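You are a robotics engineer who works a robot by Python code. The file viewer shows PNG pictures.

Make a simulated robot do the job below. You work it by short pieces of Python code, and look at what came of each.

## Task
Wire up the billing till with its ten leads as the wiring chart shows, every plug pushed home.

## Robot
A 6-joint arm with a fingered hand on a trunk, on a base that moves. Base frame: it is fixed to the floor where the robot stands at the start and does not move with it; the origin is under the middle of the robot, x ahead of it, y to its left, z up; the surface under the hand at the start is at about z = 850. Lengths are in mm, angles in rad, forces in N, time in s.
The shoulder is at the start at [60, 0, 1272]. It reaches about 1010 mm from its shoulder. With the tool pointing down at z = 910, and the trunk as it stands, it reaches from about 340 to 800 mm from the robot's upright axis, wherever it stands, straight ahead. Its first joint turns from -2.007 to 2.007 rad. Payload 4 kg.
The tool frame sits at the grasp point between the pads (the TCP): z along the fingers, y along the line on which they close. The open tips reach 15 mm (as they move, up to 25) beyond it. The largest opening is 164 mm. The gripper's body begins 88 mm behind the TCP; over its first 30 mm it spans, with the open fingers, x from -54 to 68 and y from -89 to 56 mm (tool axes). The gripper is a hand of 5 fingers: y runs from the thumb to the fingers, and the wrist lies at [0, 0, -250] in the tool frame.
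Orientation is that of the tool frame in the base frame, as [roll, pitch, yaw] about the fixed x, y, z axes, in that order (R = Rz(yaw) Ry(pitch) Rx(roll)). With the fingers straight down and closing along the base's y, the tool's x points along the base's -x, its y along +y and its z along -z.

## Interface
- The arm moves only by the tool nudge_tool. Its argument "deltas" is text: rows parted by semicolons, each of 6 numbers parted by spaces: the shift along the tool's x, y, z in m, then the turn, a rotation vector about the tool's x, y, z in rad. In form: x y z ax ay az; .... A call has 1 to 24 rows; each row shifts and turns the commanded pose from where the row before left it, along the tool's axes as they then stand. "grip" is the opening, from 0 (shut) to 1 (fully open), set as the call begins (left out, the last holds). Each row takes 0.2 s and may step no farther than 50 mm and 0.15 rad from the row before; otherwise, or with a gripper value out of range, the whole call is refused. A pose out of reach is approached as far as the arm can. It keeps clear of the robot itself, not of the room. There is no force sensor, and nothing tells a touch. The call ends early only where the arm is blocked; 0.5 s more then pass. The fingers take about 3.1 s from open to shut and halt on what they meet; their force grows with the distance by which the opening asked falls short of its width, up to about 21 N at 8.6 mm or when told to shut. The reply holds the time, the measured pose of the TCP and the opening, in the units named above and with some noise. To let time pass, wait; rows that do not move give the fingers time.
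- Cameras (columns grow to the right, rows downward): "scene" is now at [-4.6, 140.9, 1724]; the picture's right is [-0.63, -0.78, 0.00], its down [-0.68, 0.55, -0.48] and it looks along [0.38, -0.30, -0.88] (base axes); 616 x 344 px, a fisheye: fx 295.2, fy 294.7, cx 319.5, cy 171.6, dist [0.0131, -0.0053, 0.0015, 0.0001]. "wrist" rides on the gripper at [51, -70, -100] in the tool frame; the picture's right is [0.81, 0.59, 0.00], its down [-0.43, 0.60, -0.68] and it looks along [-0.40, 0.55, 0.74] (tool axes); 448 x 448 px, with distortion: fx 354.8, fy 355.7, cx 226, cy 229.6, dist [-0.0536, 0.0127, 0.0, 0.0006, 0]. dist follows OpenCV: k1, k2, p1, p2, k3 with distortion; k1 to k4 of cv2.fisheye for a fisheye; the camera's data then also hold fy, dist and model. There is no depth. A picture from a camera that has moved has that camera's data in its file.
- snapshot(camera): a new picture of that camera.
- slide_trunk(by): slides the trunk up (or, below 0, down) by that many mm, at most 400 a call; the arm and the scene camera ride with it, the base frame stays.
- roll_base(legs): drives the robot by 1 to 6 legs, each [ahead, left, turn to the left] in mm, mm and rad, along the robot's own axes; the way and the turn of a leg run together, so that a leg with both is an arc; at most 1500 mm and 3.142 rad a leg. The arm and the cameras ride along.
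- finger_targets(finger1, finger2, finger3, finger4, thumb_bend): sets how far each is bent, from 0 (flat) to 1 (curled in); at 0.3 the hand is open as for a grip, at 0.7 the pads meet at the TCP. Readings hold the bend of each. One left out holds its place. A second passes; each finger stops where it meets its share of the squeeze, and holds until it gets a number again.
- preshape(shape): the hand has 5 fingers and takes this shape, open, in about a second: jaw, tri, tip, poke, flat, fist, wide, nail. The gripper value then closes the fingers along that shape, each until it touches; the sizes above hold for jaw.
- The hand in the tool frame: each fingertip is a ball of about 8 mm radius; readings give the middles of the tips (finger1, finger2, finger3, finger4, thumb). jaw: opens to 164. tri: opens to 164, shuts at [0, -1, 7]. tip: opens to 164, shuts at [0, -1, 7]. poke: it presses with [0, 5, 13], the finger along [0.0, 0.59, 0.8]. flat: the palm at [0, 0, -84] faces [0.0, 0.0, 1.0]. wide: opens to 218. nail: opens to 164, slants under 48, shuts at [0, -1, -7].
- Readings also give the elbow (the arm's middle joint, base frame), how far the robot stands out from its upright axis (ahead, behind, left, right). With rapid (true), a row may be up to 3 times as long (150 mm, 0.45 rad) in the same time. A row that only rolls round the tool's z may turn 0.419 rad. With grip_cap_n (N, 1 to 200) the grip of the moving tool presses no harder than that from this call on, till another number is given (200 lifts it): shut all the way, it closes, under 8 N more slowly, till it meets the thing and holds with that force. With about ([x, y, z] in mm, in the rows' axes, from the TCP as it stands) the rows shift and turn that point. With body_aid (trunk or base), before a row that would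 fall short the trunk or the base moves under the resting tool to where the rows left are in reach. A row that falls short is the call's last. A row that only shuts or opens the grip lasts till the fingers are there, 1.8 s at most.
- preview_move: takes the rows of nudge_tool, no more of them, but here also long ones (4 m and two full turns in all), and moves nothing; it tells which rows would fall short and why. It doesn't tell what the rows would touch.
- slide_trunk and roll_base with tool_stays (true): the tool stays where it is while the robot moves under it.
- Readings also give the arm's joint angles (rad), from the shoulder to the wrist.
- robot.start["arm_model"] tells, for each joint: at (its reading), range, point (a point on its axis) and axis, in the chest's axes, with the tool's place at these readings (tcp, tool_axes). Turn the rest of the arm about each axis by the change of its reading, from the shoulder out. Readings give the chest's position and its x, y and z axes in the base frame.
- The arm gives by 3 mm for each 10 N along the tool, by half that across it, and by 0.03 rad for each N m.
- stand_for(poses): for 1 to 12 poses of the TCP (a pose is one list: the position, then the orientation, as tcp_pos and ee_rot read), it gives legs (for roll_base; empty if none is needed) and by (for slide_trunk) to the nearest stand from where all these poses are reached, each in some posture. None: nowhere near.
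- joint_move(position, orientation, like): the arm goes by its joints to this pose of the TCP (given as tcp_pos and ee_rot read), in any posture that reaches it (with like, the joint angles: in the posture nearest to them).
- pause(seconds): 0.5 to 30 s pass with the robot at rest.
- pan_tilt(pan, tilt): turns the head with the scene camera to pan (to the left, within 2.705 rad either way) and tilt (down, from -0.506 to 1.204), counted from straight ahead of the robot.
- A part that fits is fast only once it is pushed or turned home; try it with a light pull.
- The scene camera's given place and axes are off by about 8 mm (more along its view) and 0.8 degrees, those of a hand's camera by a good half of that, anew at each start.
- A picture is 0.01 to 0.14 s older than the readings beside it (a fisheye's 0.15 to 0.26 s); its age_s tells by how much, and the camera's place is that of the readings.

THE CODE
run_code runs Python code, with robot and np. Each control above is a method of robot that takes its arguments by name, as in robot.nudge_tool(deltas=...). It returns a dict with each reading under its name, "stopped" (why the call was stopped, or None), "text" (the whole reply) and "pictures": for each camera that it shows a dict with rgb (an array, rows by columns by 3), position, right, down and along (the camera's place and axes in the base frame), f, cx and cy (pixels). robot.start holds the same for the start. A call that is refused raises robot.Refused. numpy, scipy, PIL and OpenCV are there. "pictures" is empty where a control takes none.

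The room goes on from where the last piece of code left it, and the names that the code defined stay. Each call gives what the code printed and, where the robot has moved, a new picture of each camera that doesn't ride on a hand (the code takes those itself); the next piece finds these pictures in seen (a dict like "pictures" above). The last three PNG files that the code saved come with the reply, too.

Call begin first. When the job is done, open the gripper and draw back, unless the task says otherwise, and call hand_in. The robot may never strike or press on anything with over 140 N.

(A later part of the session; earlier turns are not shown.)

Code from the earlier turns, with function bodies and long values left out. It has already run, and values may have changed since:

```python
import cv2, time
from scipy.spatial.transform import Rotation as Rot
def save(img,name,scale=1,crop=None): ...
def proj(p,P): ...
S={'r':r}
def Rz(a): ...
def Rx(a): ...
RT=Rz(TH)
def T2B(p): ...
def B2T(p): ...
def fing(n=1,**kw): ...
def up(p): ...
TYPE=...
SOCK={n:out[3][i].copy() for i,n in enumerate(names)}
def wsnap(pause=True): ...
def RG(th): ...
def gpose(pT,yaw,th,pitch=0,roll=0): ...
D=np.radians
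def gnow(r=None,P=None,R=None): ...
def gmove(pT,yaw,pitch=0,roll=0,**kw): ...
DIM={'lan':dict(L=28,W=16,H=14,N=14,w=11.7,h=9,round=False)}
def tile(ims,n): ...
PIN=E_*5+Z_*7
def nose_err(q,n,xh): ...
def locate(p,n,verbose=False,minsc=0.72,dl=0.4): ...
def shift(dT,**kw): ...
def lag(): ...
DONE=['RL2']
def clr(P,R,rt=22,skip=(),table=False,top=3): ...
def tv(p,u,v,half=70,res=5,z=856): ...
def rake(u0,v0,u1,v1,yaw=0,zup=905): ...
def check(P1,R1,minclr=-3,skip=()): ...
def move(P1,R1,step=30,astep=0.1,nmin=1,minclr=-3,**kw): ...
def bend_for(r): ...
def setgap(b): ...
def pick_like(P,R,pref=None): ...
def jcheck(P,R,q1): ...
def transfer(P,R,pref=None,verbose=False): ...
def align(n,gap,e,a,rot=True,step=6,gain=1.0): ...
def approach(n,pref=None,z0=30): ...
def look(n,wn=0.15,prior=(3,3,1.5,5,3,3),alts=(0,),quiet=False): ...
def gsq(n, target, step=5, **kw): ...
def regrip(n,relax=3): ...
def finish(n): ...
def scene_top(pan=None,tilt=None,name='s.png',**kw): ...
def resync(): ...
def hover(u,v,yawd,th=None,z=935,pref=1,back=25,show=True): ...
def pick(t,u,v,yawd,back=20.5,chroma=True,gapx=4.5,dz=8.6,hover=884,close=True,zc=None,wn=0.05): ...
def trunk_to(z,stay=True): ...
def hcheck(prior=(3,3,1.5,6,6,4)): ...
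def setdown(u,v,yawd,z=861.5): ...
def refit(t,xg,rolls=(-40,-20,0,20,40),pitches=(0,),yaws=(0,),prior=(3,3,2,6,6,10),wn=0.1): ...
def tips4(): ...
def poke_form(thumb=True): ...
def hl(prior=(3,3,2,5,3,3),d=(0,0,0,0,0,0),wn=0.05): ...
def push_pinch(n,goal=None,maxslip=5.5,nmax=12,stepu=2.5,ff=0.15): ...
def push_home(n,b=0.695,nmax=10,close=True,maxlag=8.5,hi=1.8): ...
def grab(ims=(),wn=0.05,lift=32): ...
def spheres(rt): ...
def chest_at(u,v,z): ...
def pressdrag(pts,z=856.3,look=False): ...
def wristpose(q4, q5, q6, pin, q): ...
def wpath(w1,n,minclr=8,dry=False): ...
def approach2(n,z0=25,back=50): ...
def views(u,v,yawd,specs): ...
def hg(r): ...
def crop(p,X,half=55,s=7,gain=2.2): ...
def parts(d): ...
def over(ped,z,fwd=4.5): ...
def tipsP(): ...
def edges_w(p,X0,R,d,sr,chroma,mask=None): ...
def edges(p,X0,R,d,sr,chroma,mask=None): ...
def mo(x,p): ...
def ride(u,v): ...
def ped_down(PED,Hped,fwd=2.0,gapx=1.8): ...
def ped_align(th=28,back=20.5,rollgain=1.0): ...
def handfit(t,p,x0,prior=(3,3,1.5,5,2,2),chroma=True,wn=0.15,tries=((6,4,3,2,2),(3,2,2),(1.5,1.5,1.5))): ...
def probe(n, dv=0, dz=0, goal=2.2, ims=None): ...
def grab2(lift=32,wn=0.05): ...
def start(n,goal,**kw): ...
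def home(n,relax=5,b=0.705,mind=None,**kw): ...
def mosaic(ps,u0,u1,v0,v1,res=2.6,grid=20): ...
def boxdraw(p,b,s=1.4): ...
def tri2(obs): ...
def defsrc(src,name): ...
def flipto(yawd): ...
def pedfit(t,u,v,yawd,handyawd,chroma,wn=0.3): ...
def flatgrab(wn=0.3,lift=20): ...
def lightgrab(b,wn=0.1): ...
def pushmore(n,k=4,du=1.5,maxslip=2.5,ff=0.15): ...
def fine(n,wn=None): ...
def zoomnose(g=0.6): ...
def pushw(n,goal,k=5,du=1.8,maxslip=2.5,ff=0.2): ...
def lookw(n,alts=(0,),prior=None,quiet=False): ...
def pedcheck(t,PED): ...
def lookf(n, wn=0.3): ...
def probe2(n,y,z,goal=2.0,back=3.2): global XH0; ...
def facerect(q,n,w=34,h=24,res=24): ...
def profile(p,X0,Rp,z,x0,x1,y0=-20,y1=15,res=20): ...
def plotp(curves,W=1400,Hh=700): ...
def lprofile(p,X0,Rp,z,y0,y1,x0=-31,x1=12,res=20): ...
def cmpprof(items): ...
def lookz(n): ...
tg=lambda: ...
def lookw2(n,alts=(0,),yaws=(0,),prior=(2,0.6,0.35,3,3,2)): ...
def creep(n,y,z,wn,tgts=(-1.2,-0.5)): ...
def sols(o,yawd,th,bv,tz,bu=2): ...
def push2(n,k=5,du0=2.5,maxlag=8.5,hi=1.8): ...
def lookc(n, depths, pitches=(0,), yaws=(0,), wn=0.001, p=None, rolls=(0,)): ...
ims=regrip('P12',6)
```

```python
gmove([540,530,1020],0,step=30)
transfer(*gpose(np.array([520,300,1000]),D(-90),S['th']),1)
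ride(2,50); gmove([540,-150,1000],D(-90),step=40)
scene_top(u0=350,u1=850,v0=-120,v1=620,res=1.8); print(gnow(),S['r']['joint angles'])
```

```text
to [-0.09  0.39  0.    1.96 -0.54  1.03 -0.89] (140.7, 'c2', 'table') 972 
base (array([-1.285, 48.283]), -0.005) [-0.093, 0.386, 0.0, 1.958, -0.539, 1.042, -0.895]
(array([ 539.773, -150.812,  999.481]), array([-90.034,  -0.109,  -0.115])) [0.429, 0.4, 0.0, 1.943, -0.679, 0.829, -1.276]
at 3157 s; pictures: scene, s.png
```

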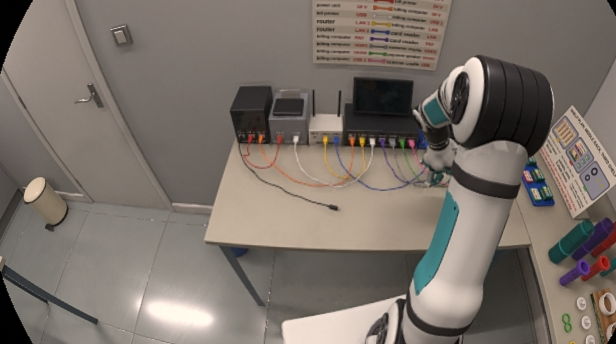

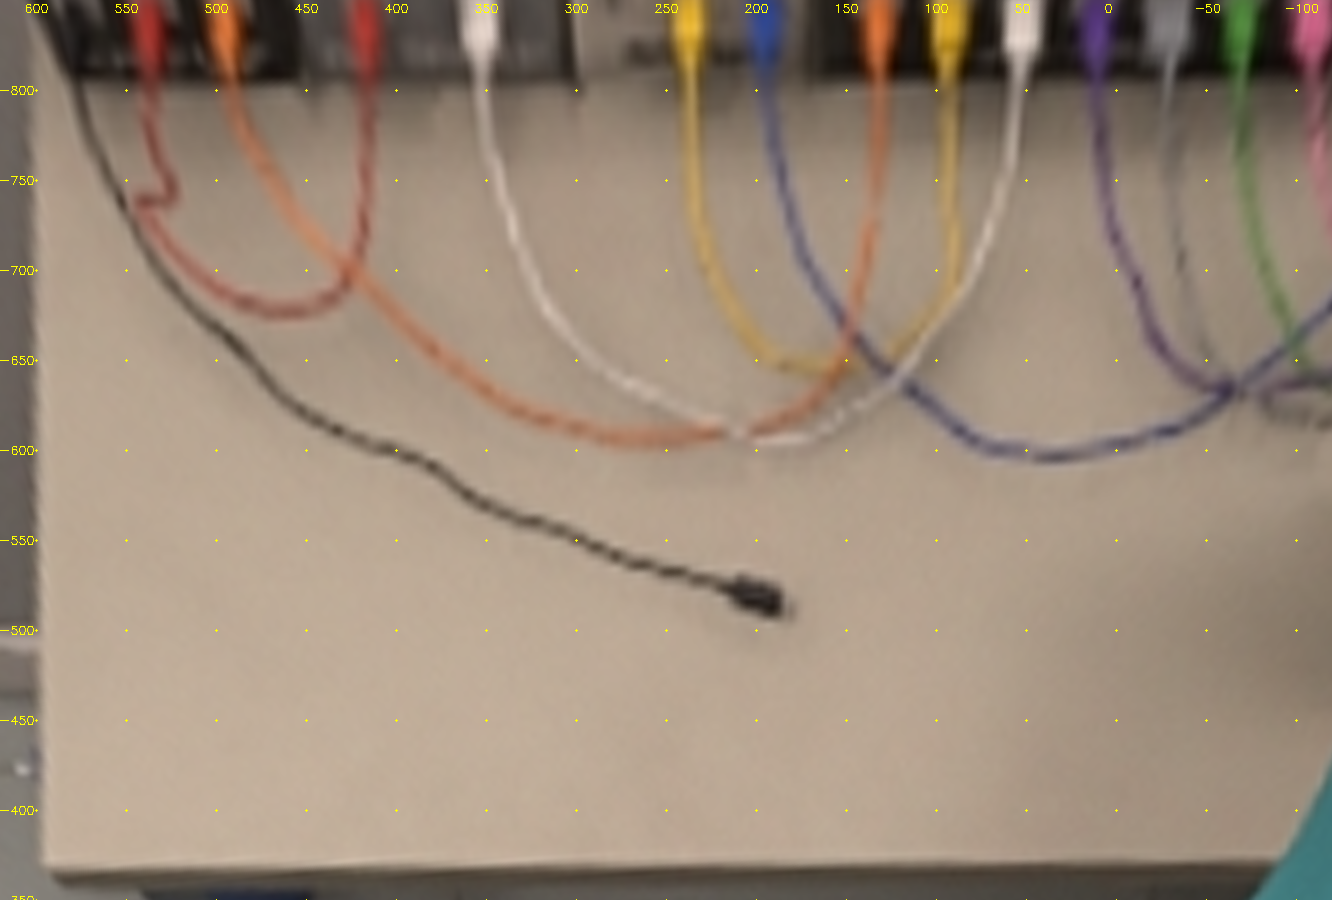

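```python
for bv in (0,48):
    print('base',bv)
    print(' pick',sols([518,205,859],-107,29,bv,1170))
    print(' mid',sols([620,225,915],-55,29,bv,1170))
    print(' pre',sols([700,265,920],-5,29,bv,1170),sols([700,265,920],5,29,bv,1060))
    print(' ins',sols([775,271,896],0,29,bv,1060),sols([775,271,896],6,29,bv,1060))
hover(512,185,-107,29,z=935,show=False)
save(tv(S['p'],520,200,70,5),'a.png')
```

```text
base 0
 pick [[-0.31, 0.88, 0.0, 1.57, -0.36, 1.12, -0.48], [-0.31, 0.88, 0.0, 1.57, 2.78, -1.12, 2.66]]
 mid [[-0.32, 0.75, 0.0, 1.62, 2.46, -0.87, 2.01], [-0.32, 0.75, 0.0, 1.62, -0.68, 0.87, -1.13]]
 pre [[-0.22, 0.73, 0.0, 1.64, 2.45, -0.41, 1.15], [-0.22, 0.73, 0.0, 1.64, -0.69, 0.41, -1.99]] [[-0.18, 0.53, 0.0, 1.66, -0.35, 0.5, -2.52], [-0.18, 0.53, 0.0, 1.66, 2.79, -0.5, 0.62]]
 ins [[-0.16, 0.76, 0.0, 1.35, -0.35, 0.6, -2.48], [-0.16, 0.76, 0.0, 1.35, 2.79, -0.6, 0.66]] [[-0.14, 0.74, 0.0, 1.37, -0.26, 0.56, -2.67]]
base 48
 pick [[-0.24, 0.83, 0.0, 1.67, -0.4, 1.06, -0.51], [-0.24, 0.83, 0.0, 1.67, 2.74, -1.06, 2.63]]
 mid [[-0.25, 0.7, 0.0, 1.72, 2.41, -0.81, 2.0], [-0.25, 0.7, 0.0, 1.72, -0.73, 0.81, -1.14]]
 pre [[-0.14, 0.69, 0.0, 1.72, 2.44, -0.35, 1.1], [-0.14, 0.69, 0.0, 1.72, -0.71, 0.35, -2.04]] [[-0.1, 0.48, 0.0, 1.73, -0.3, 0.45, -2.64], [-0.1, 0.48, 0.0, 1.73, 2.84, -0.45, 0.5]]
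 ins [[-0.09, 0.71, 0.0, 1.43, -0.32, 0.54, -2.57], [-0.09, 0.71, 0.0, 1.43, 2.82, -0.54, 0.57]] [[-0.07, 0.7, 0.0, 1.45, -0.21, 0.51, -2.77]]
clear at pick [(9.0, 'c2', 'table'), (9.0, 'c3', 'table')]
to [-0.25  0.69  0.    1.67 -0.38  1.19 -0.56] (85.0, 'c2', 'table') 935
at 3162 s; pictures: scene, a.png
```

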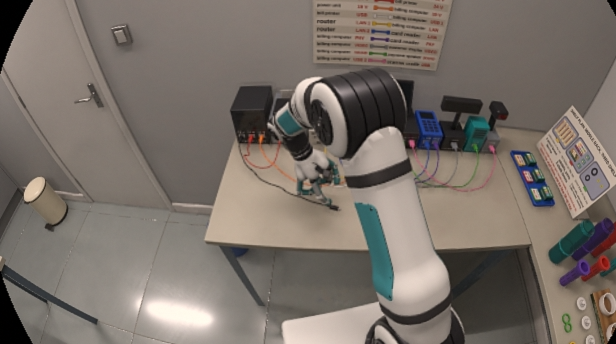

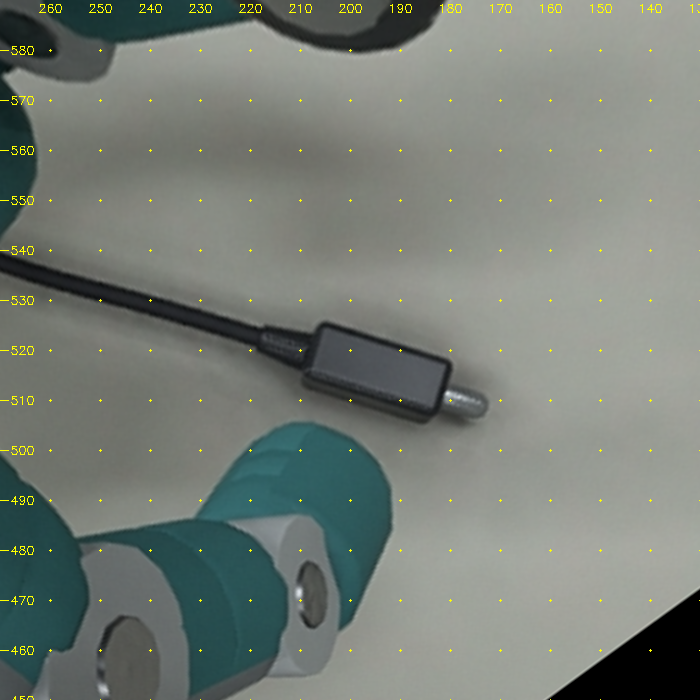

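```python
pick('bar',511,181.5,-107,back=20,dz=8.0,gapx=2.2,close=False,chroma=False,wn=0.3)
```

```text
table [ 511.8  182.5  856.3 -107.1    0.     0. ] (135, 0.171)
low [ 19.9  -0.8 -16.1   0.5   0.    0. ] (117, 0.218, 55)
down 858.5 [19.8 -0.1 -3.6 -0.1  0.   0. ] (126, 0.26, 54) [[-0.5, -17.2, 1.0], [-0.0, 16.9, -0.4]]
at 3168 s; pictures: scene, b.png
```

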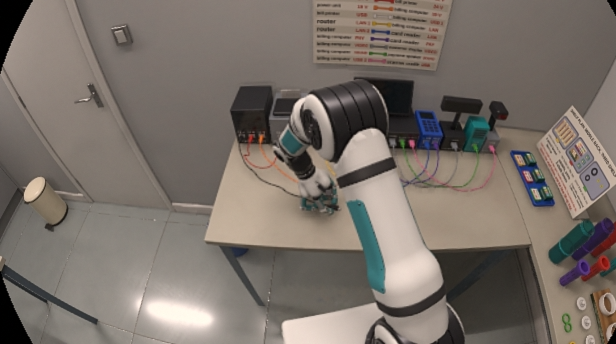

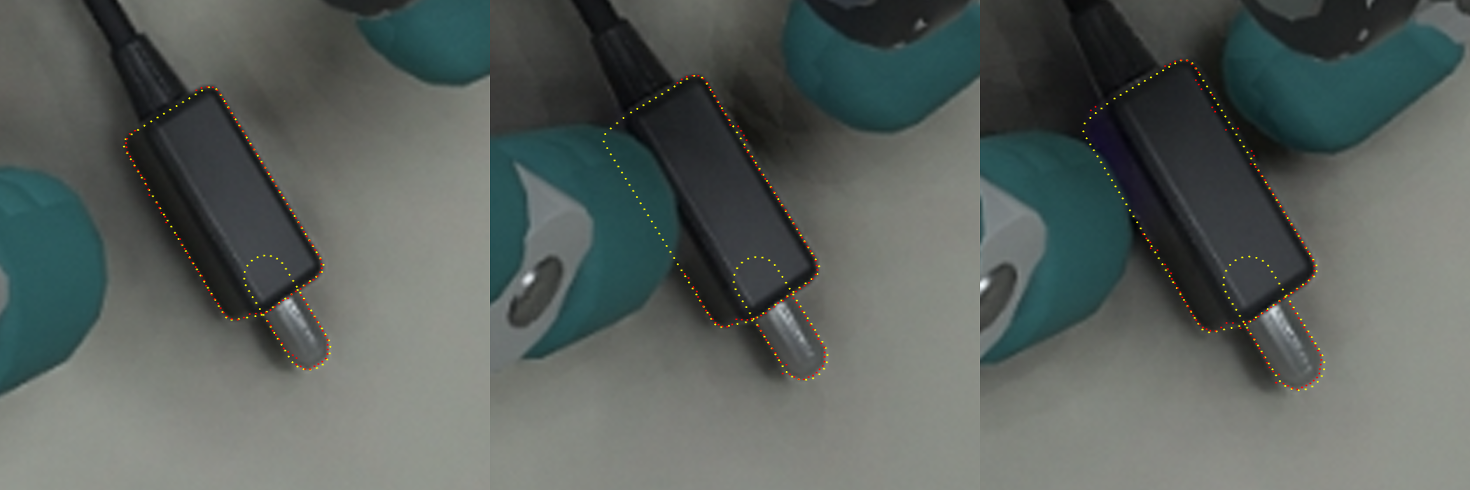

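```python
shift(Rz(D(-107))@np.array([0,0.8,-0.6]),step=2); S['xh'][1]-=0.8; S['xh'][2]+=0.6; im=hl(wn=0.3); print(tipsP())
grab2(24,0.3)
```

```text
hand [19.8 -1.1 -2.8  0.7  2.   2. ] (0.214, 64) [[-0.5, -17.2, 1.0], [0.2, 15.9, 1.3]] tips over centre 3.2 gap 33.1 z 859.2
[[-20.6, -15.8, 3.6], [-19.5, 17.3, 2.8]]
refit [17.  -1.5 -4.7  2.7  2.4  6.3] (103, 0.147, 56) [[-3.4, -12.3, -0.6], [-4.0, 9.8, 1.4]]
[[-21.1, -9.4, 4.2], [-20.7, 12.8, 3.9]]
at 3176 s; pictures: scene, a.png
```

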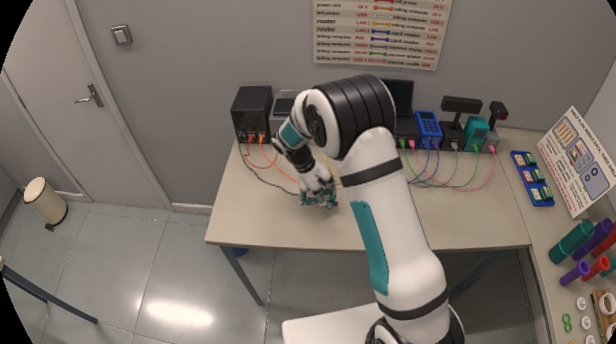

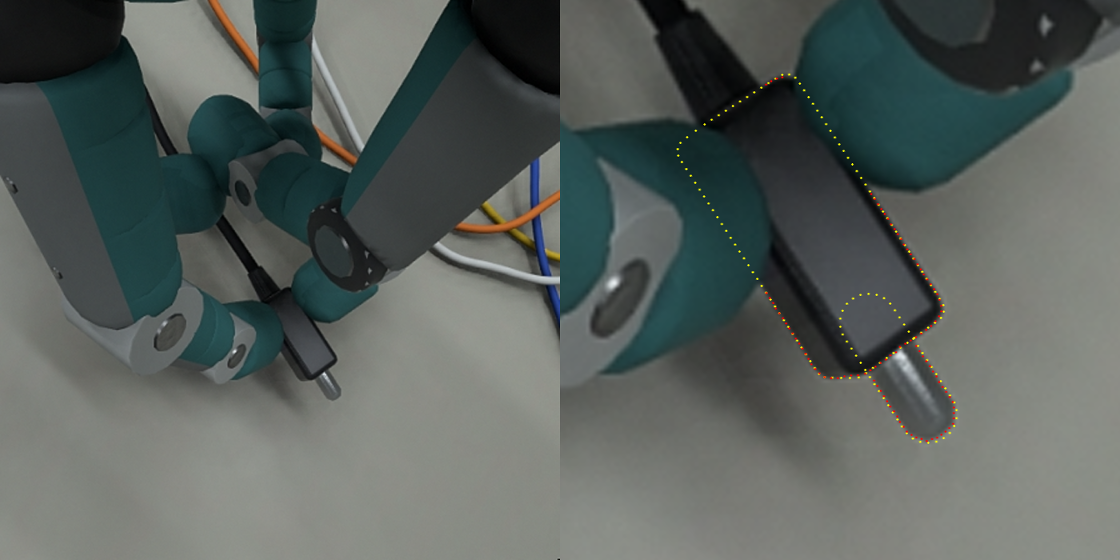

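```python
gmove([560,200,905],D(-86),step=10,astep=0.04); hl(wn=0.3)
gmove([630,220,920],D(-55),step=11,astep=0.045); hl(wn=0.3)
gmove([685,255,925],D(-22),step=11,astep=0.045)
gmove([708,270,925],D(-4),step=11,astep=0.045); hl(wn=0.3)
trunk_to(1075); resync(); im=hl(wn=0.3); print(S['r']['joint angles'],gnow())
save(np.hstack([cv2.resize(up(S['p']),(700,700)),im]),'a.png',0.75)
```

```text
hand [17.1 -1.4 -4.9  2.7  2.8  6.3] (0.13, 59) [[-3.4, -12.3, -0.6], [-4.0, 9.8, 1.4]] tips over centre 4.3 gap 22.2 z 905.8
hand [17.1 -1.5 -4.9  2.7  3.1  6.2] (0.145, 57) [[-3.4, -12.3, -0.6], [-4.0, 9.8, 1.4]] tips over centre 4.1 gap 22.2 z 920.3
hand [17.2 -1.7 -4.9  2.2  3.   5.9] (0.151, 56) [[-3.4, -12.3, -0.6], [-4.0, 9.8, 1.4]] tips over centre 4.2 gap 22.2 z 925.1
hand [17.3 -1.7 -4.9  2.   2.8  5.8] (0.143, 58) [[-3.4, -12.3, -0.6], [-4.0, 9.8, 1.4]] tips over centre 4.2 gap 22.2 z 924.9
[-0.145, 0.546, 0.0, 1.663, -0.457, 0.518, -2.325] (array([708.245, 269.746, 925.297]), array([-4.137,  0.032, -0.057]))
at 3190 s; pictures: scene, a.png
```

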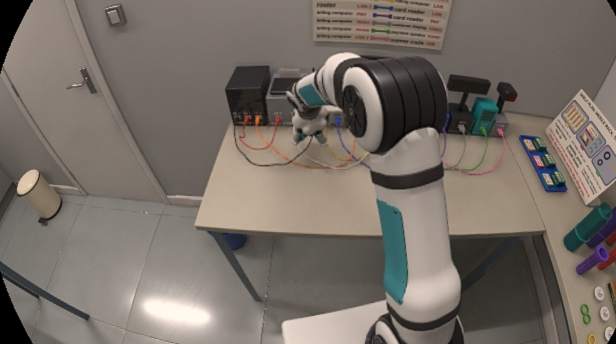

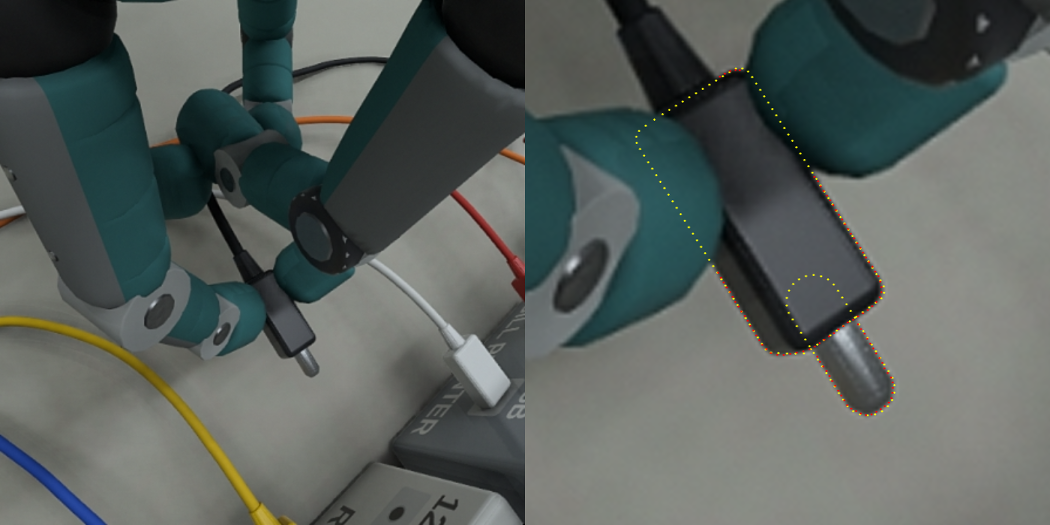

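```python
approach2('R12')
save(np.hstack([cv2.resize(up(S['p']),(700,700),interpolation=cv2.INTER_CUBIC),S['im']]),'b.png'); print(clr(*S['cmd'],14))
print('pin',B2T(S['q']['P']+S['q']['R']@PIN)-SOCK['R12'])
P_,R_=S['cmd']; print(clr(P_+T2B([14,0,0]),R_,14,top=5))
```

```text
hand [17.3 -1.8 -4.6  1.8  2.1  5.9] (104, 0.123, 59)
hand [17.3 -1.9 -4.6  1.7  2.   5.8] (0.133, 59) loc ([-0.1, 0.7, 0.8], 5, 0.11) NOSE [-19.8  -0.7   0.3] [-0.  -0.2  5.6] lag [-0.2  0.7 -0.2] tips [-3.7 -1.2  0.4]
hand [17.3 -1.9 -4.6  1.6  2.   5.9] (0.13, 58) loc ([0.7, 0.6, -0.8], 6, 0.19) NOSE [-9.2  1.2 -0.4] [-0.1  0.   6. ] lag [-1.  -0.6  0.2] tips [-3.7 -1.2  0.4]
hand [17.3 -1.9 -4.6  1.6  2.   5.8] (0.128, 58) loc ([1.1, -0.0, -1.0], 5, 0.21) NOSE [-2.3 -0.6 -0.4] [-0.1 -0.   6. ] lag [-1.1 -0.1  0.6] tips [-3.7 -1.2  0.4]
hand [17.3 -1.9 -4.6  1.7  1.9  5.7] (0.131, 59) loc ([1.0, 0.8, -0.7], 5, 0.2) NOSE [-1.7 -0.1  0.1] [-0.  -0.2  5.9] lag [-1.4  0.1  0.5] tips [-3.7 -1.2  0.4]
[-0.105, 0.707, 0.0, 1.477, -0.421, 0.48, -2.429]
[(7.1, 'f1', 'RL1'), (11.6, 'f1', 'RL1c'), (22.9, 'f4', 'R')]
pin [-29.271   2.276   4.088]
[(5.5, 'f1', 'RL1'), (8.9, 'f4', 'R'), (9.7, 'f1', 'R'), (11.7, 'f4', 'B'), (12.8, 'f1', 'RL1c')]
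at 3197 s; pictures: scene, b.png
```

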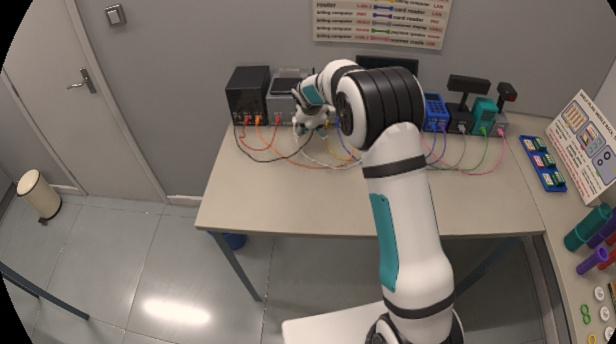

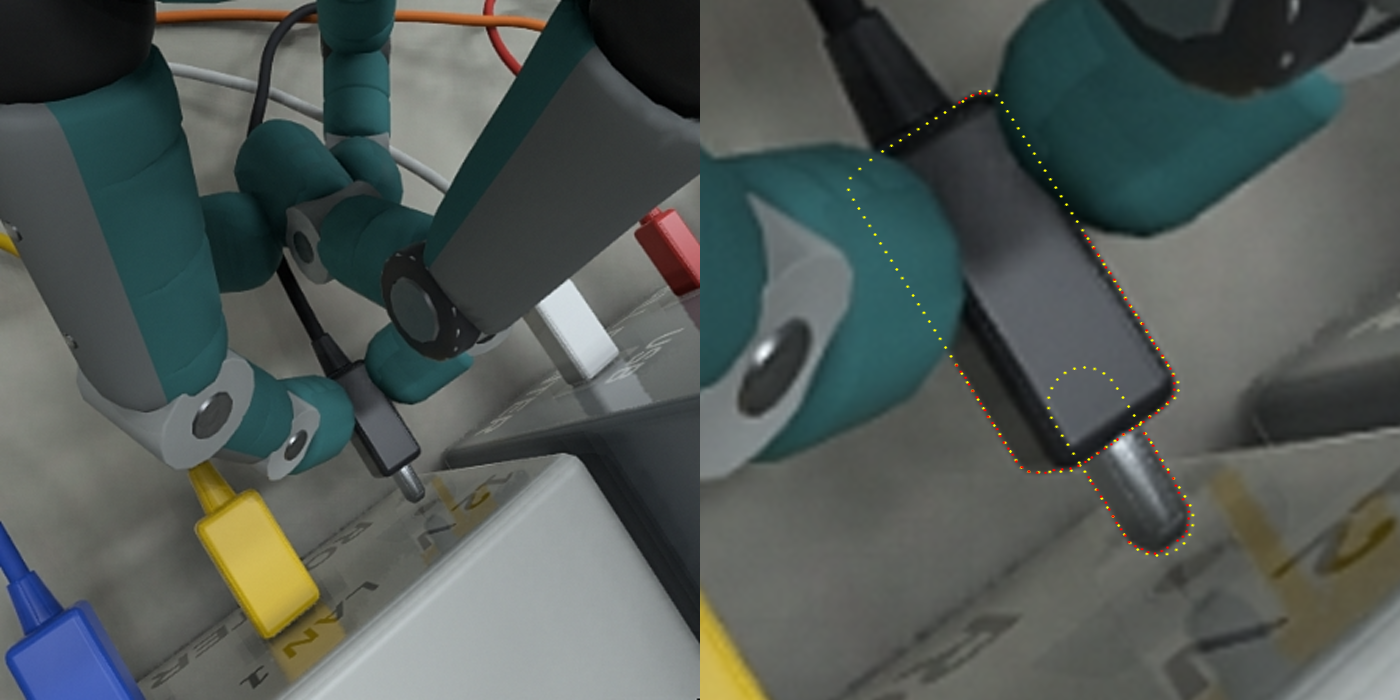

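```python
ims=[]; pin0=B2T(S['q']['P']+S['q']['R']@PIN)-SOCK['R12']
for i in range(7):
    pin=B2T(S['q']['P']+S['q']['R']@PIN)-SOCK['R12']; c=np.clip((pin0-pin)[1:]*0.4,-0.5,0.5)
    shift([2.0,c[0],c[1]],step=2,minclr=-4); e,a=look('R12',0.05 if S['e'][0]<-1 else 0.001,alts=(0,-1.5)); ims.append(S['im']); print('    pin',(B2T(S['q']['P']+S['q']['R']@PIN)-SOCK['R12']).round(1),tipsP())
    if e[0]>5.3 or S['st'][2]<30 or np.abs(a[:2]).max()>6: break
S['depth']=e[0]; save(tile([cv2.resize(i,(420,420),interpolation=cv2.INTER_AREA) for i in ims[-8:]],4),'b.png')
```

```text
hand [17.3 -1.9 -4.6  1.6  1.8  5.7] (0.133, 57) loc ([1.6, 1.5, -0.7], 5, 0.21) NOSE [ 0.1  0.  -0.2] [-0.1 -0.3  5.9] lag [-1.2 -0.   0.8] tips [-3.7 -1.2  0.4]
    pin [-27.5   2.4   3.8] [[-21.1, -9.5, 4.3], [-21.1, 12.7, 4.2]]
hand [16.8 -2.2 -4.5  0.6  1.8  6. ] (0.135, 57) loc ([1.1, 1.2, -0.4], 5, 0.19) NOSE [ 1.5 -0.2  0.5] [-1.1 -0.2  6.1] lag [-1.1 -0.4  0.4] tips [-3.7 -1.2  0.4]
    pin [-25.6   2.7   4.3] [[-20.5, -9.5, 4.2], [-20.9, 12.7, 3.9]]
hand [16.4 -2.4 -4.6 -0.1  1.9  6.4] (0.138, 56) loc ([1.1, 1.0, -0.9], 5, 0.2) NOSE [ 1.9 -0.1  0.5] [-1.7 -0.1  6.6] lag [ 0.1 -0.9  0.2] tips [-3.7 -1.2  0.4]
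    pin [-24.8   3.1   4.4] [[-20.0, -9.4, 4.3], [-20.6, 12.7, 3.9]]
hand [15.5 -2.1 -4.4  0.7  1.4  6.6] (0.143, 53) loc ([0.6, 1.0, -1.1], 4, 0.17) NOSE [ 3.1  0.  -0.1] [-1.  -0.7  6.8] lag [ 0.1 -0.9  0.8] tips [-5.2 -2.  -0.2]
    pin [-22.8   2.7   3.6] [[-20.6, -10.6, 3.9], [-21.2, 12.1, 3.4]]
hand [14.8 -1.9 -4.4  1.3  1.   6.6] (0.145, 53) loc ([1.2, 1.1, -0.4], 4, 0.16) NOSE [ 3.5 -0.1  0.3] [-0.3 -0.9  6.8] lag [ 0.9 -0.6  0.6] tips [-5.8 -1.4 -0.7]
    pin [-21.6   2.3   4.1] [[-21.0, -9.5, 3.0], [-20.2, 12.1, 3.6]]
hand [13.8 -2.  -4.4  1.   0.9  7.1] (0.139, 54) loc ([0.3, 0.2, -1.3], 4, 0.16) NOSE [ 4.5 -0.1  0.5] [-0.6 -1.   7.3] lag [ 0.8 -0.7  0.4] tips [-6.3 -1.8  0.1]
    pin [-19.5   2.4   4.2] [[-20.0, -10.8, 4.5], [-20.4, 13.0, 3.7]]
hand [12.8 -1.9 -4.7  1.3  0.9  7.2] (0.142, 52) loc ([0.9, 0.5, 0.2], 3, 0.13) NOSE [ 4.8 -0.1  1. ] [-0.4 -1.   7.4] lag [ 1.6 -0.6 -0.5] tips [-6.6 -2.1 -0.4]
    pin [-18.3   2.2   5.1] [[-19.6, -10.4, 4.2], [-19.3, 11.8, 3.6]]
at 3205 s; pictures: scene, b.png
```

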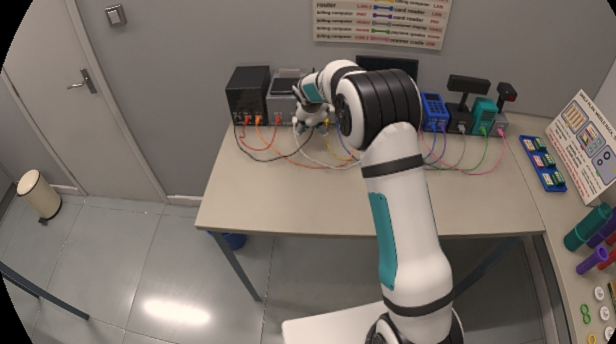

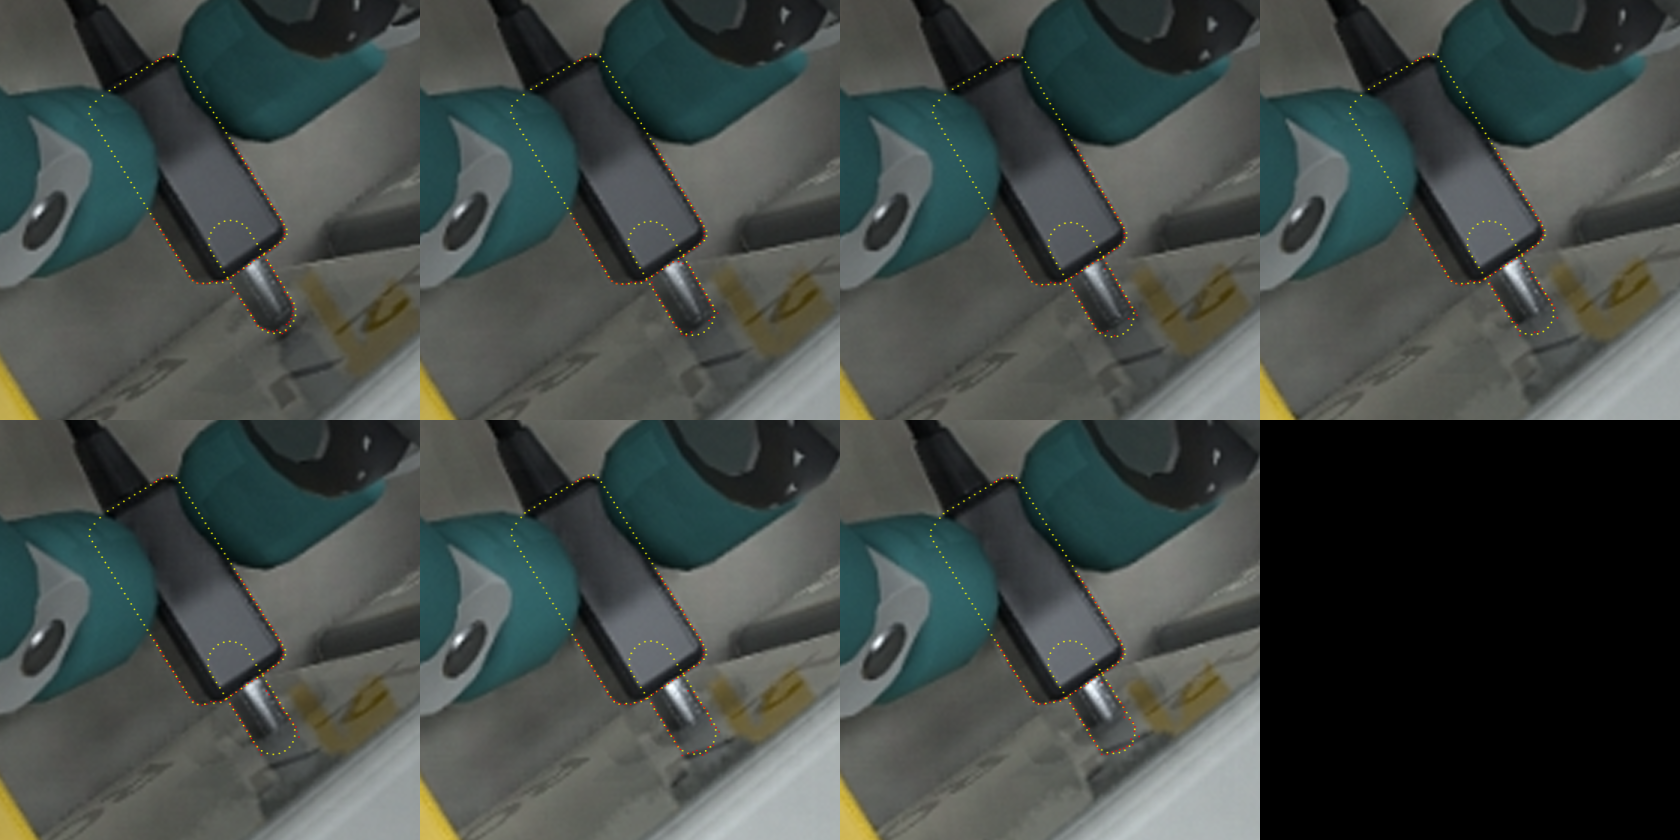

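```python
shift([1.5,0,0],step=2,minclr=-4); e,a=look('R12',0.001,alts=(0,-1.5)); S['depth']=e[0]
ims=regrip('R12',6); save(np.hstack(ims),'a.png',0.8); print('pin',B2T(S['q']['P']+S['q']['R']@PIN)-SOCK['R12'],clr(*S['cmd'],14))
```

```text
hand [12.  -1.7 -4.9  1.8  0.9  7.4] (0.145, 49) loc ([0.9, -0.1, -0.9], 3, 0.15) NOSE [ 5.4 -0.1  1.1] [ 0.1 -0.8  7.5] lag [ 1.8 -0.3 -0.9] tips [-7.3 -2.1 -0.6]
hand [23.  -1.6 -4.9  2.5  0.1  7. ] (0.144, 82) loc ([0.3, 0.8, -1.2], 6, 0.19) NOSE [5.4 0.1 0.3] [ 0.7 -1.7  6.9] lag [-1.3 -0.6  0.4] tips [-0.5 -0.4  0. ] 32.2
hand [37.4  0.   0.1  0.4 -2.2  7.3] (0.154, 109) loc ([1.2, 0.5, -0.4], 3, 0.16) NOSE [ 5.4 -0.   0.3] [ 0.4 -2.2  7.6] lag [-0.9 -0.5  0.4] tips [-0.5 -0.4  0. ] 32.2
pin [-42.192  -0.137  -0.25 ] [(6.6, 'f1', 'RL1c'), (11.5, 'f1', 'RL1'), (30.2, 'f4', 'BUSB')]
at 3211 s; pictures: scene, a.png
```

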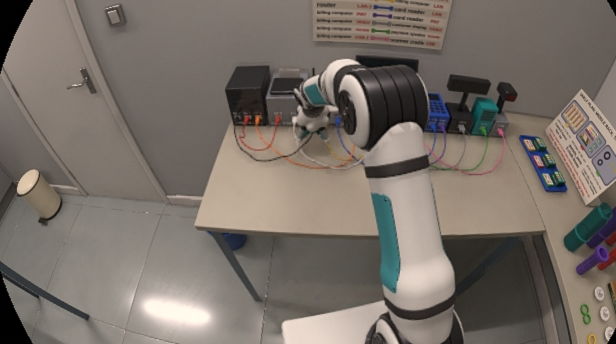

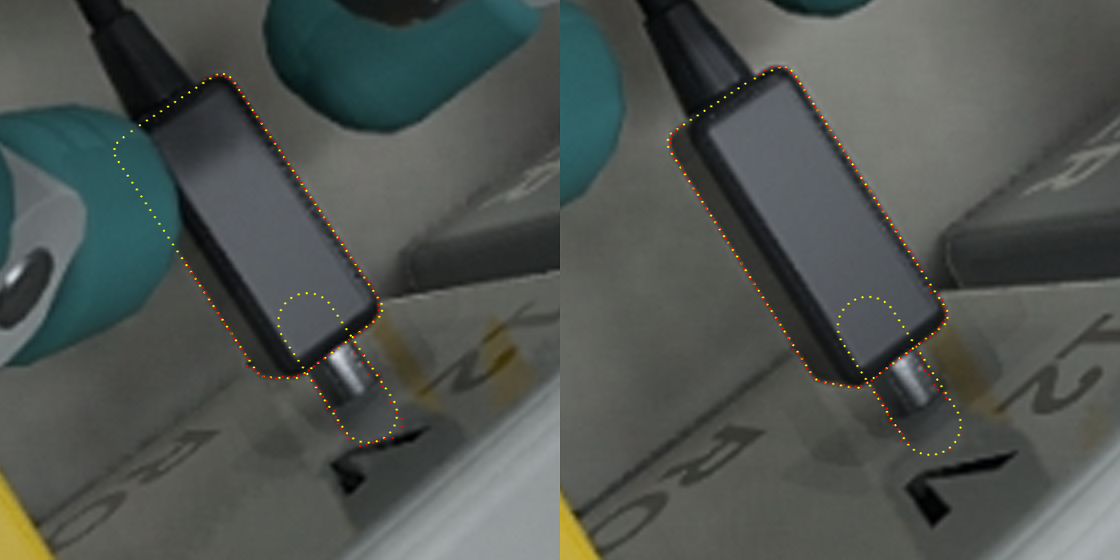

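```python
print(push_home('R12',b=0.705,nmax=12))
```

```text
hand [37.4  0.8 -1.5  3.6 -2.8 19.9] (0.229, 67) loc ([1.1, 0.5, -0.3], 3, 0.11) NOSE [ 5.3  1.5 -0.8] [ 3.6 -2.8 20.2] lag [-0.7 -0.7 -0. ] tips [-3.1 -1.8 -0.8] 15.4
hand [32.9 -0.6  1.9  1.1 -4.7  7.9] (0.179, 86) loc ([0.5, 0.6, -1.8], 4, 0.11) NOSE [ 5.  -0.2  0.7] [ 0.9 -4.4  8.2] lag [ 1.1 -0.3  0.8] tips [-1.2  1.1  0.3] 16.7
hand [29.5  0.6  1.1  3.3 -1.7  7.5] (0.152, 55) loc ([0.3, 1.0, -1.1], 4, 0.16) NOSE [4.5 1.9 0.7] [ 3.2 -1.7  7.8] lag [-0.4 -0.6  1.3] tips [-3.2 -1.1 -2.2] 15.7
hand [30.3 -1.8  1.9  1.3 -4.6  8.3] (0.194, 80) loc ([0.9, 0.2, -0.3], 4, 0.14) NOSE [ 4.9 -0.2  0.7] [ 1.1 -4.1  8.5] lag [ 3.1 -0.5  3.2] tips [-3.2 -0.3 -1. ] 17.3
hand [30.5 -1.8  0.9  0.1 -4.7  7.7] (0.187, 81) loc ([1.0, 1.1, -0.6], 5, 0.22) NOSE [ 5.  -0.2  0.7] [-0.1 -4.   7.9] lag [ 4.6 -0.4  3.7] tips [-3.1  0.2 -0.9] 16.2
hand [28.5 -1.4 -1.8 -0.7 -3.7  7.4] (0.154, 85) loc ([0.5, 1.1, -1.0], 4, 0.16) NOSE [ 5.3 -0.1  0.7] [-0.7 -3.2  7.6] lag [ 3.8 -0.1  2.6] tips [-4.9  1.1 -1.9] 15.7
hand [26.6 -1.7 -2.6  1.1 -3.6  5.6] (0.128, 88) loc ([0.7, 0.9, -0.5], 5, 0.2) NOSE [ 6.  -0.2  1. ] [ 1.  -3.   5.8] lag [ 4.2 -0.2  2.9] tips [-6.1 -1.6 -1.9] 16.7
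hand [27.4 -1.  -4.1  0.4 -1.3  4.8] (0.138, 86) loc ([0.9, 1.2, -1.2], 3, 0.08) NOSE [ 9.9 -0.   0.8] [ 0.3 -0.9  5.1] lag [4.  0.4 2.3] tips [-5.7 -0.5 -2.3] 18.1
hand [26.9 -1.4 -4.9 -0.5 -0.7  4.2] (0.134, 86) loc ([1.3, 1.4, -0.2], 3, 0.1) NOSE [10.  -0.1  0.8] [-0.7 -0.1  4.4] lag [5.4 0.1 1.6] tips [-5.6 -0.7 -1.9] 17.6
2
at 3224 s; pictures: scene, b.png
```

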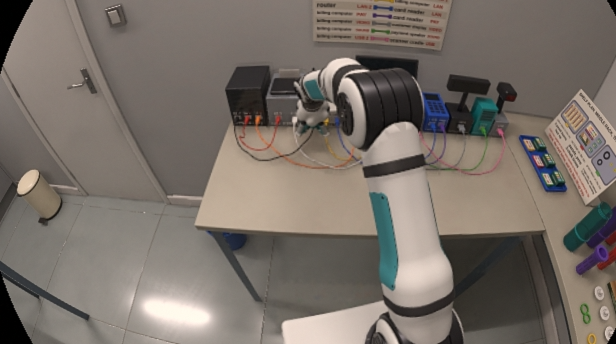

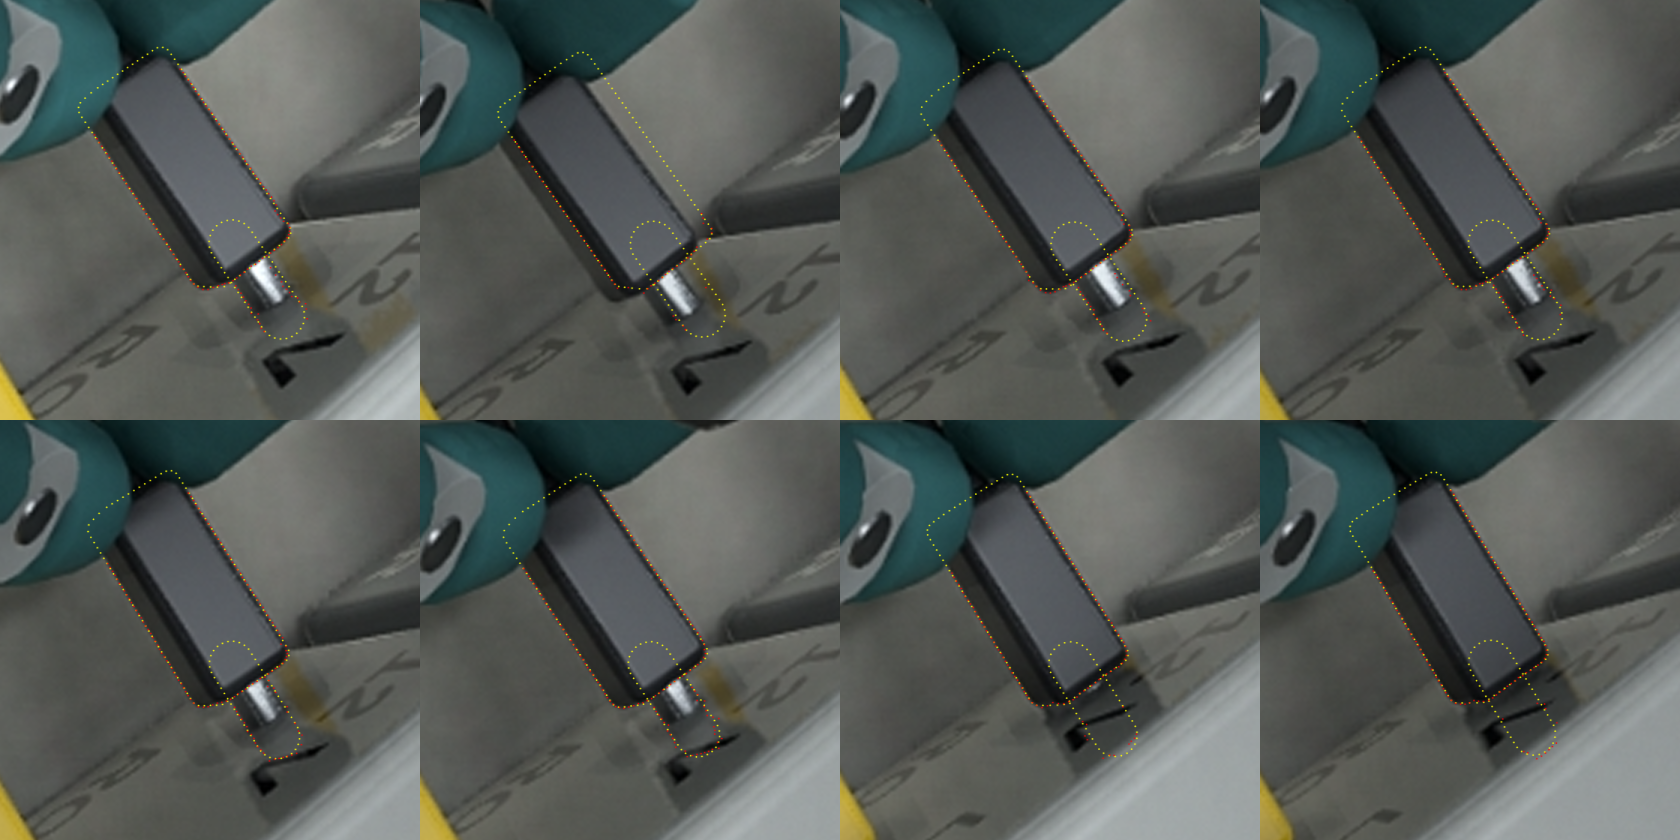

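```python
finish('R12'); print(len(DONE))
```

```text
hand [33.4 -2.3 -9.8  0.4  0.4  4. ] (0.158, 95) loc ([1.4, 0.6, -0.8], 4, 0.16) NOSE [10.2 -0.   0.4] [0.4 0.4 4.3] lag [-1.2 -0.7  2.4] tips [ 0.6 -0.6  1.1] 35.2
FINAL depth 10.2 of 10.2
20
at 3231 s; pictures: scene, c.png
```

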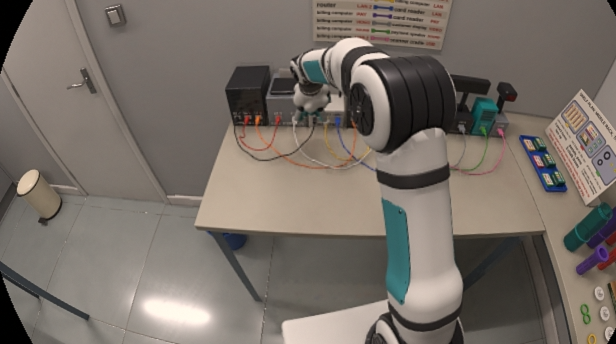

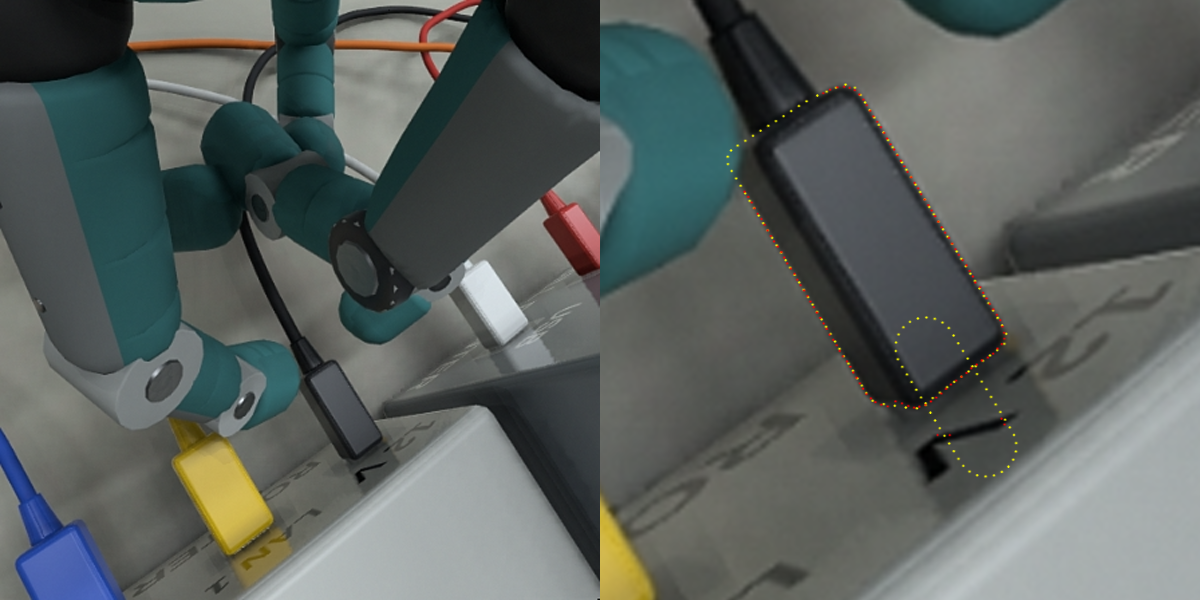

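```python
CHK={}
def insp(n,th=29,du=-36,dz=30,dv=0):
    S['th']=D(th); t=TYPE[n]; N=DIM[t]['N']; S['t']=t
    gmove(SOCK[n]+[du,dv,dz],0,step=15,minclr=4)
    p=wsnap(); q,inf=locate(p,n); G=q['R']@RG(S['th']).T; out=[]
    for ch in (True,False):
      for dp in (N,N-2.2,N-4.5):
        X0=T2B(SOCK[n]+[dp-N,0,0.2]); x0=np.r_[G.T@(X0-q['P']-q['R']@PIN),np.degrees(Rot.from_matrix(G.T@RT).as_euler('ZYX'))]
        o=handfit(t,p,x0,(2,0.8,0.4,3,2,4),ch,0.001,tries=((4,3,2,2),(2,1.5,1.5))); out.append(o)
    xh,im,st=max(out,key=lambda o:o[2][2]); e,a=nose_err(q,n,xh)
    print(n,'depth %.1f of %.1f'%(e[0],N),e[1:].round(1),a.round(1),st,'loc',inf and (inf[0],inf[3]))
    c=447.5-proj(q,T2B(SOCK[n]+[-9,0,2])); x,y=int(c[0]),int(c[1]); U=np.pad(up(p),((60,60),(60,60),(0,0)))
    z=cv2.resize(U[y+10:y+110,x+10:x+110],(420,420),interpolation=cv2.INTER_CUBIC); z=np.clip((z/255.)**0.8*255,0,255).astype(np.uint8).copy()
    cv2.putText(z,'%s %.1f/%.1f'%(n,e[0],N),(6,22),0,0.7,(255,255,0),2)
    CHK[n]=dict(p=p,q=q,e=e,a=a,im=im,z=z)
def showchk(ns,name='b.png'):
    save(np.vstack([np.hstack([CHK[n]['z'] for n in ns]),np.hstack([cv2.resize(CHK[n]['im'],(420,420),interpolation=cv2.INTER_AREA) for n in ns])]),name)
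setgap(0.6)
ns_=['BUSB','R12','RL1','RL2']
for n in ns_: insp(n,th=32)
showchk(ns_); gmove([720,190,970],0,step=20)
```

```text
BUSB depth 9.1 of 8.9 [0.2 0.1] [ 0.8 -1.3  0. ] (131, 0.18, 90) loc ([-0.1, 0.9, -0.6], 5)
R12 depth 10.3 of 10.2 [0.2 0.1] [0.3 0.2 3.2] (113, 0.137, 96) loc ([1.1, 0.3, -0.3], 5)
RL1 depth 12.9 of 13.0 [0.1 0.2] [ 0.7 -0.4 -0.6] (137, 0.136, 100) loc ([0.3, 0.5, -0.6], 8)
RL2 depth 13.2 of 13.0 [0.2 0.2] [ 0.2 -0.5  0.4] (137, 0.137, 102) loc ([0.2, 1.1, -0.8], 5)
at 3240 s; pictures: scene, b.png
```

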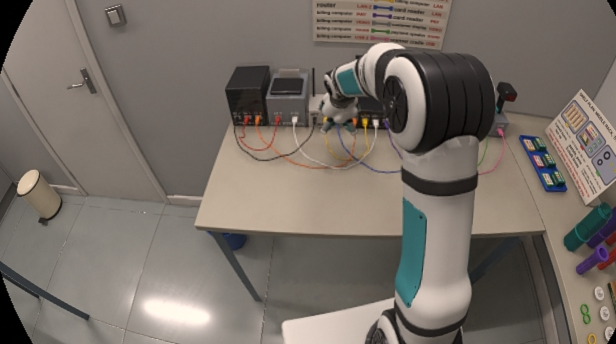

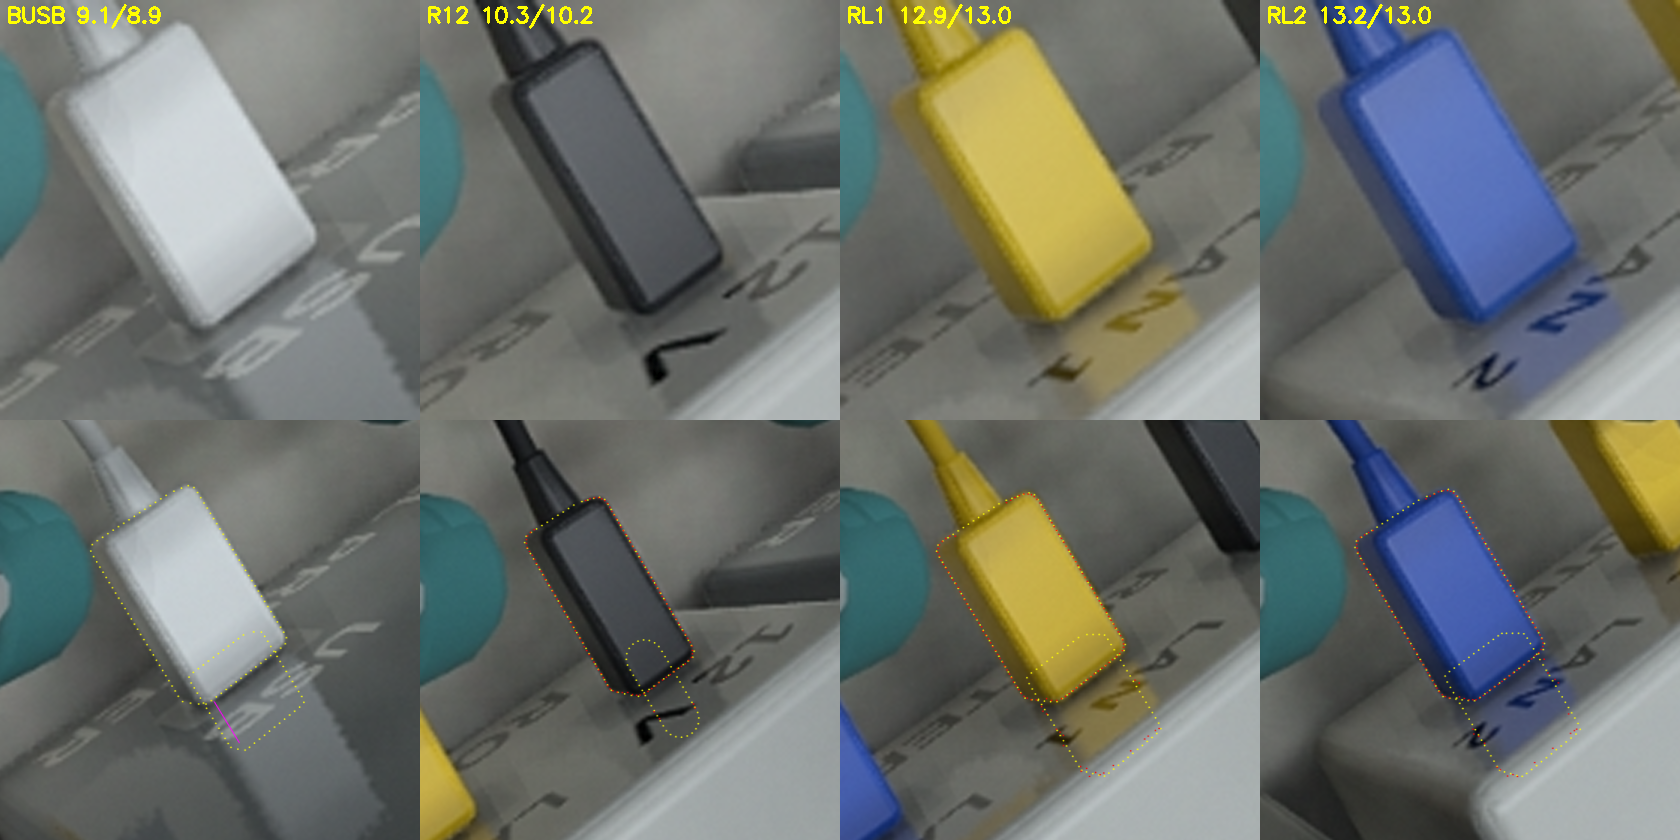

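```python
S['th']=D(34); gmove([700,290,970],0,step=20)
ride(2,190); gmove([730,400,940],0,step=20)
ns_=['B24','P19','P24','P12']
for n in ns_: insp(n,th=34,du=-40)
showchk(ns_); gmove([700,500,975],0,step=20)
```

```text
base (array([  1.268, 182.177]), 0.009) [-0.18, 0.45, 0.0, 1.726, -0.525, 0.476, -2.299]
B24 depth 10.2 of 10.2 [-0.1  0.1] [0.4 0.1 4.1] (110, 0.139, 93) loc ([0.7, 0.8, -0.1], 6)
P19 depth 10.2 of 10.2 [0.2 0.1] [ 1.3  0.4 -2.4] (118, 0.141, 96) loc ([1.3, 1.3, -0.8], 6)
P24 depth 10.3 of 10.2 [0.1 0.1] [ 0.4  0.  -1.7] (118, 0.15, 94) loc ([1.7, 1.3, -1.1], 10)
P12 depth 10.3 of 10.2 [-0.   0.2] [ 0.5 -0.4  4.5] (111, 0.142, 92) loc ([1.3, 1.1, -0.4], 6)
at 3253 s; pictures: scene, b.png
```

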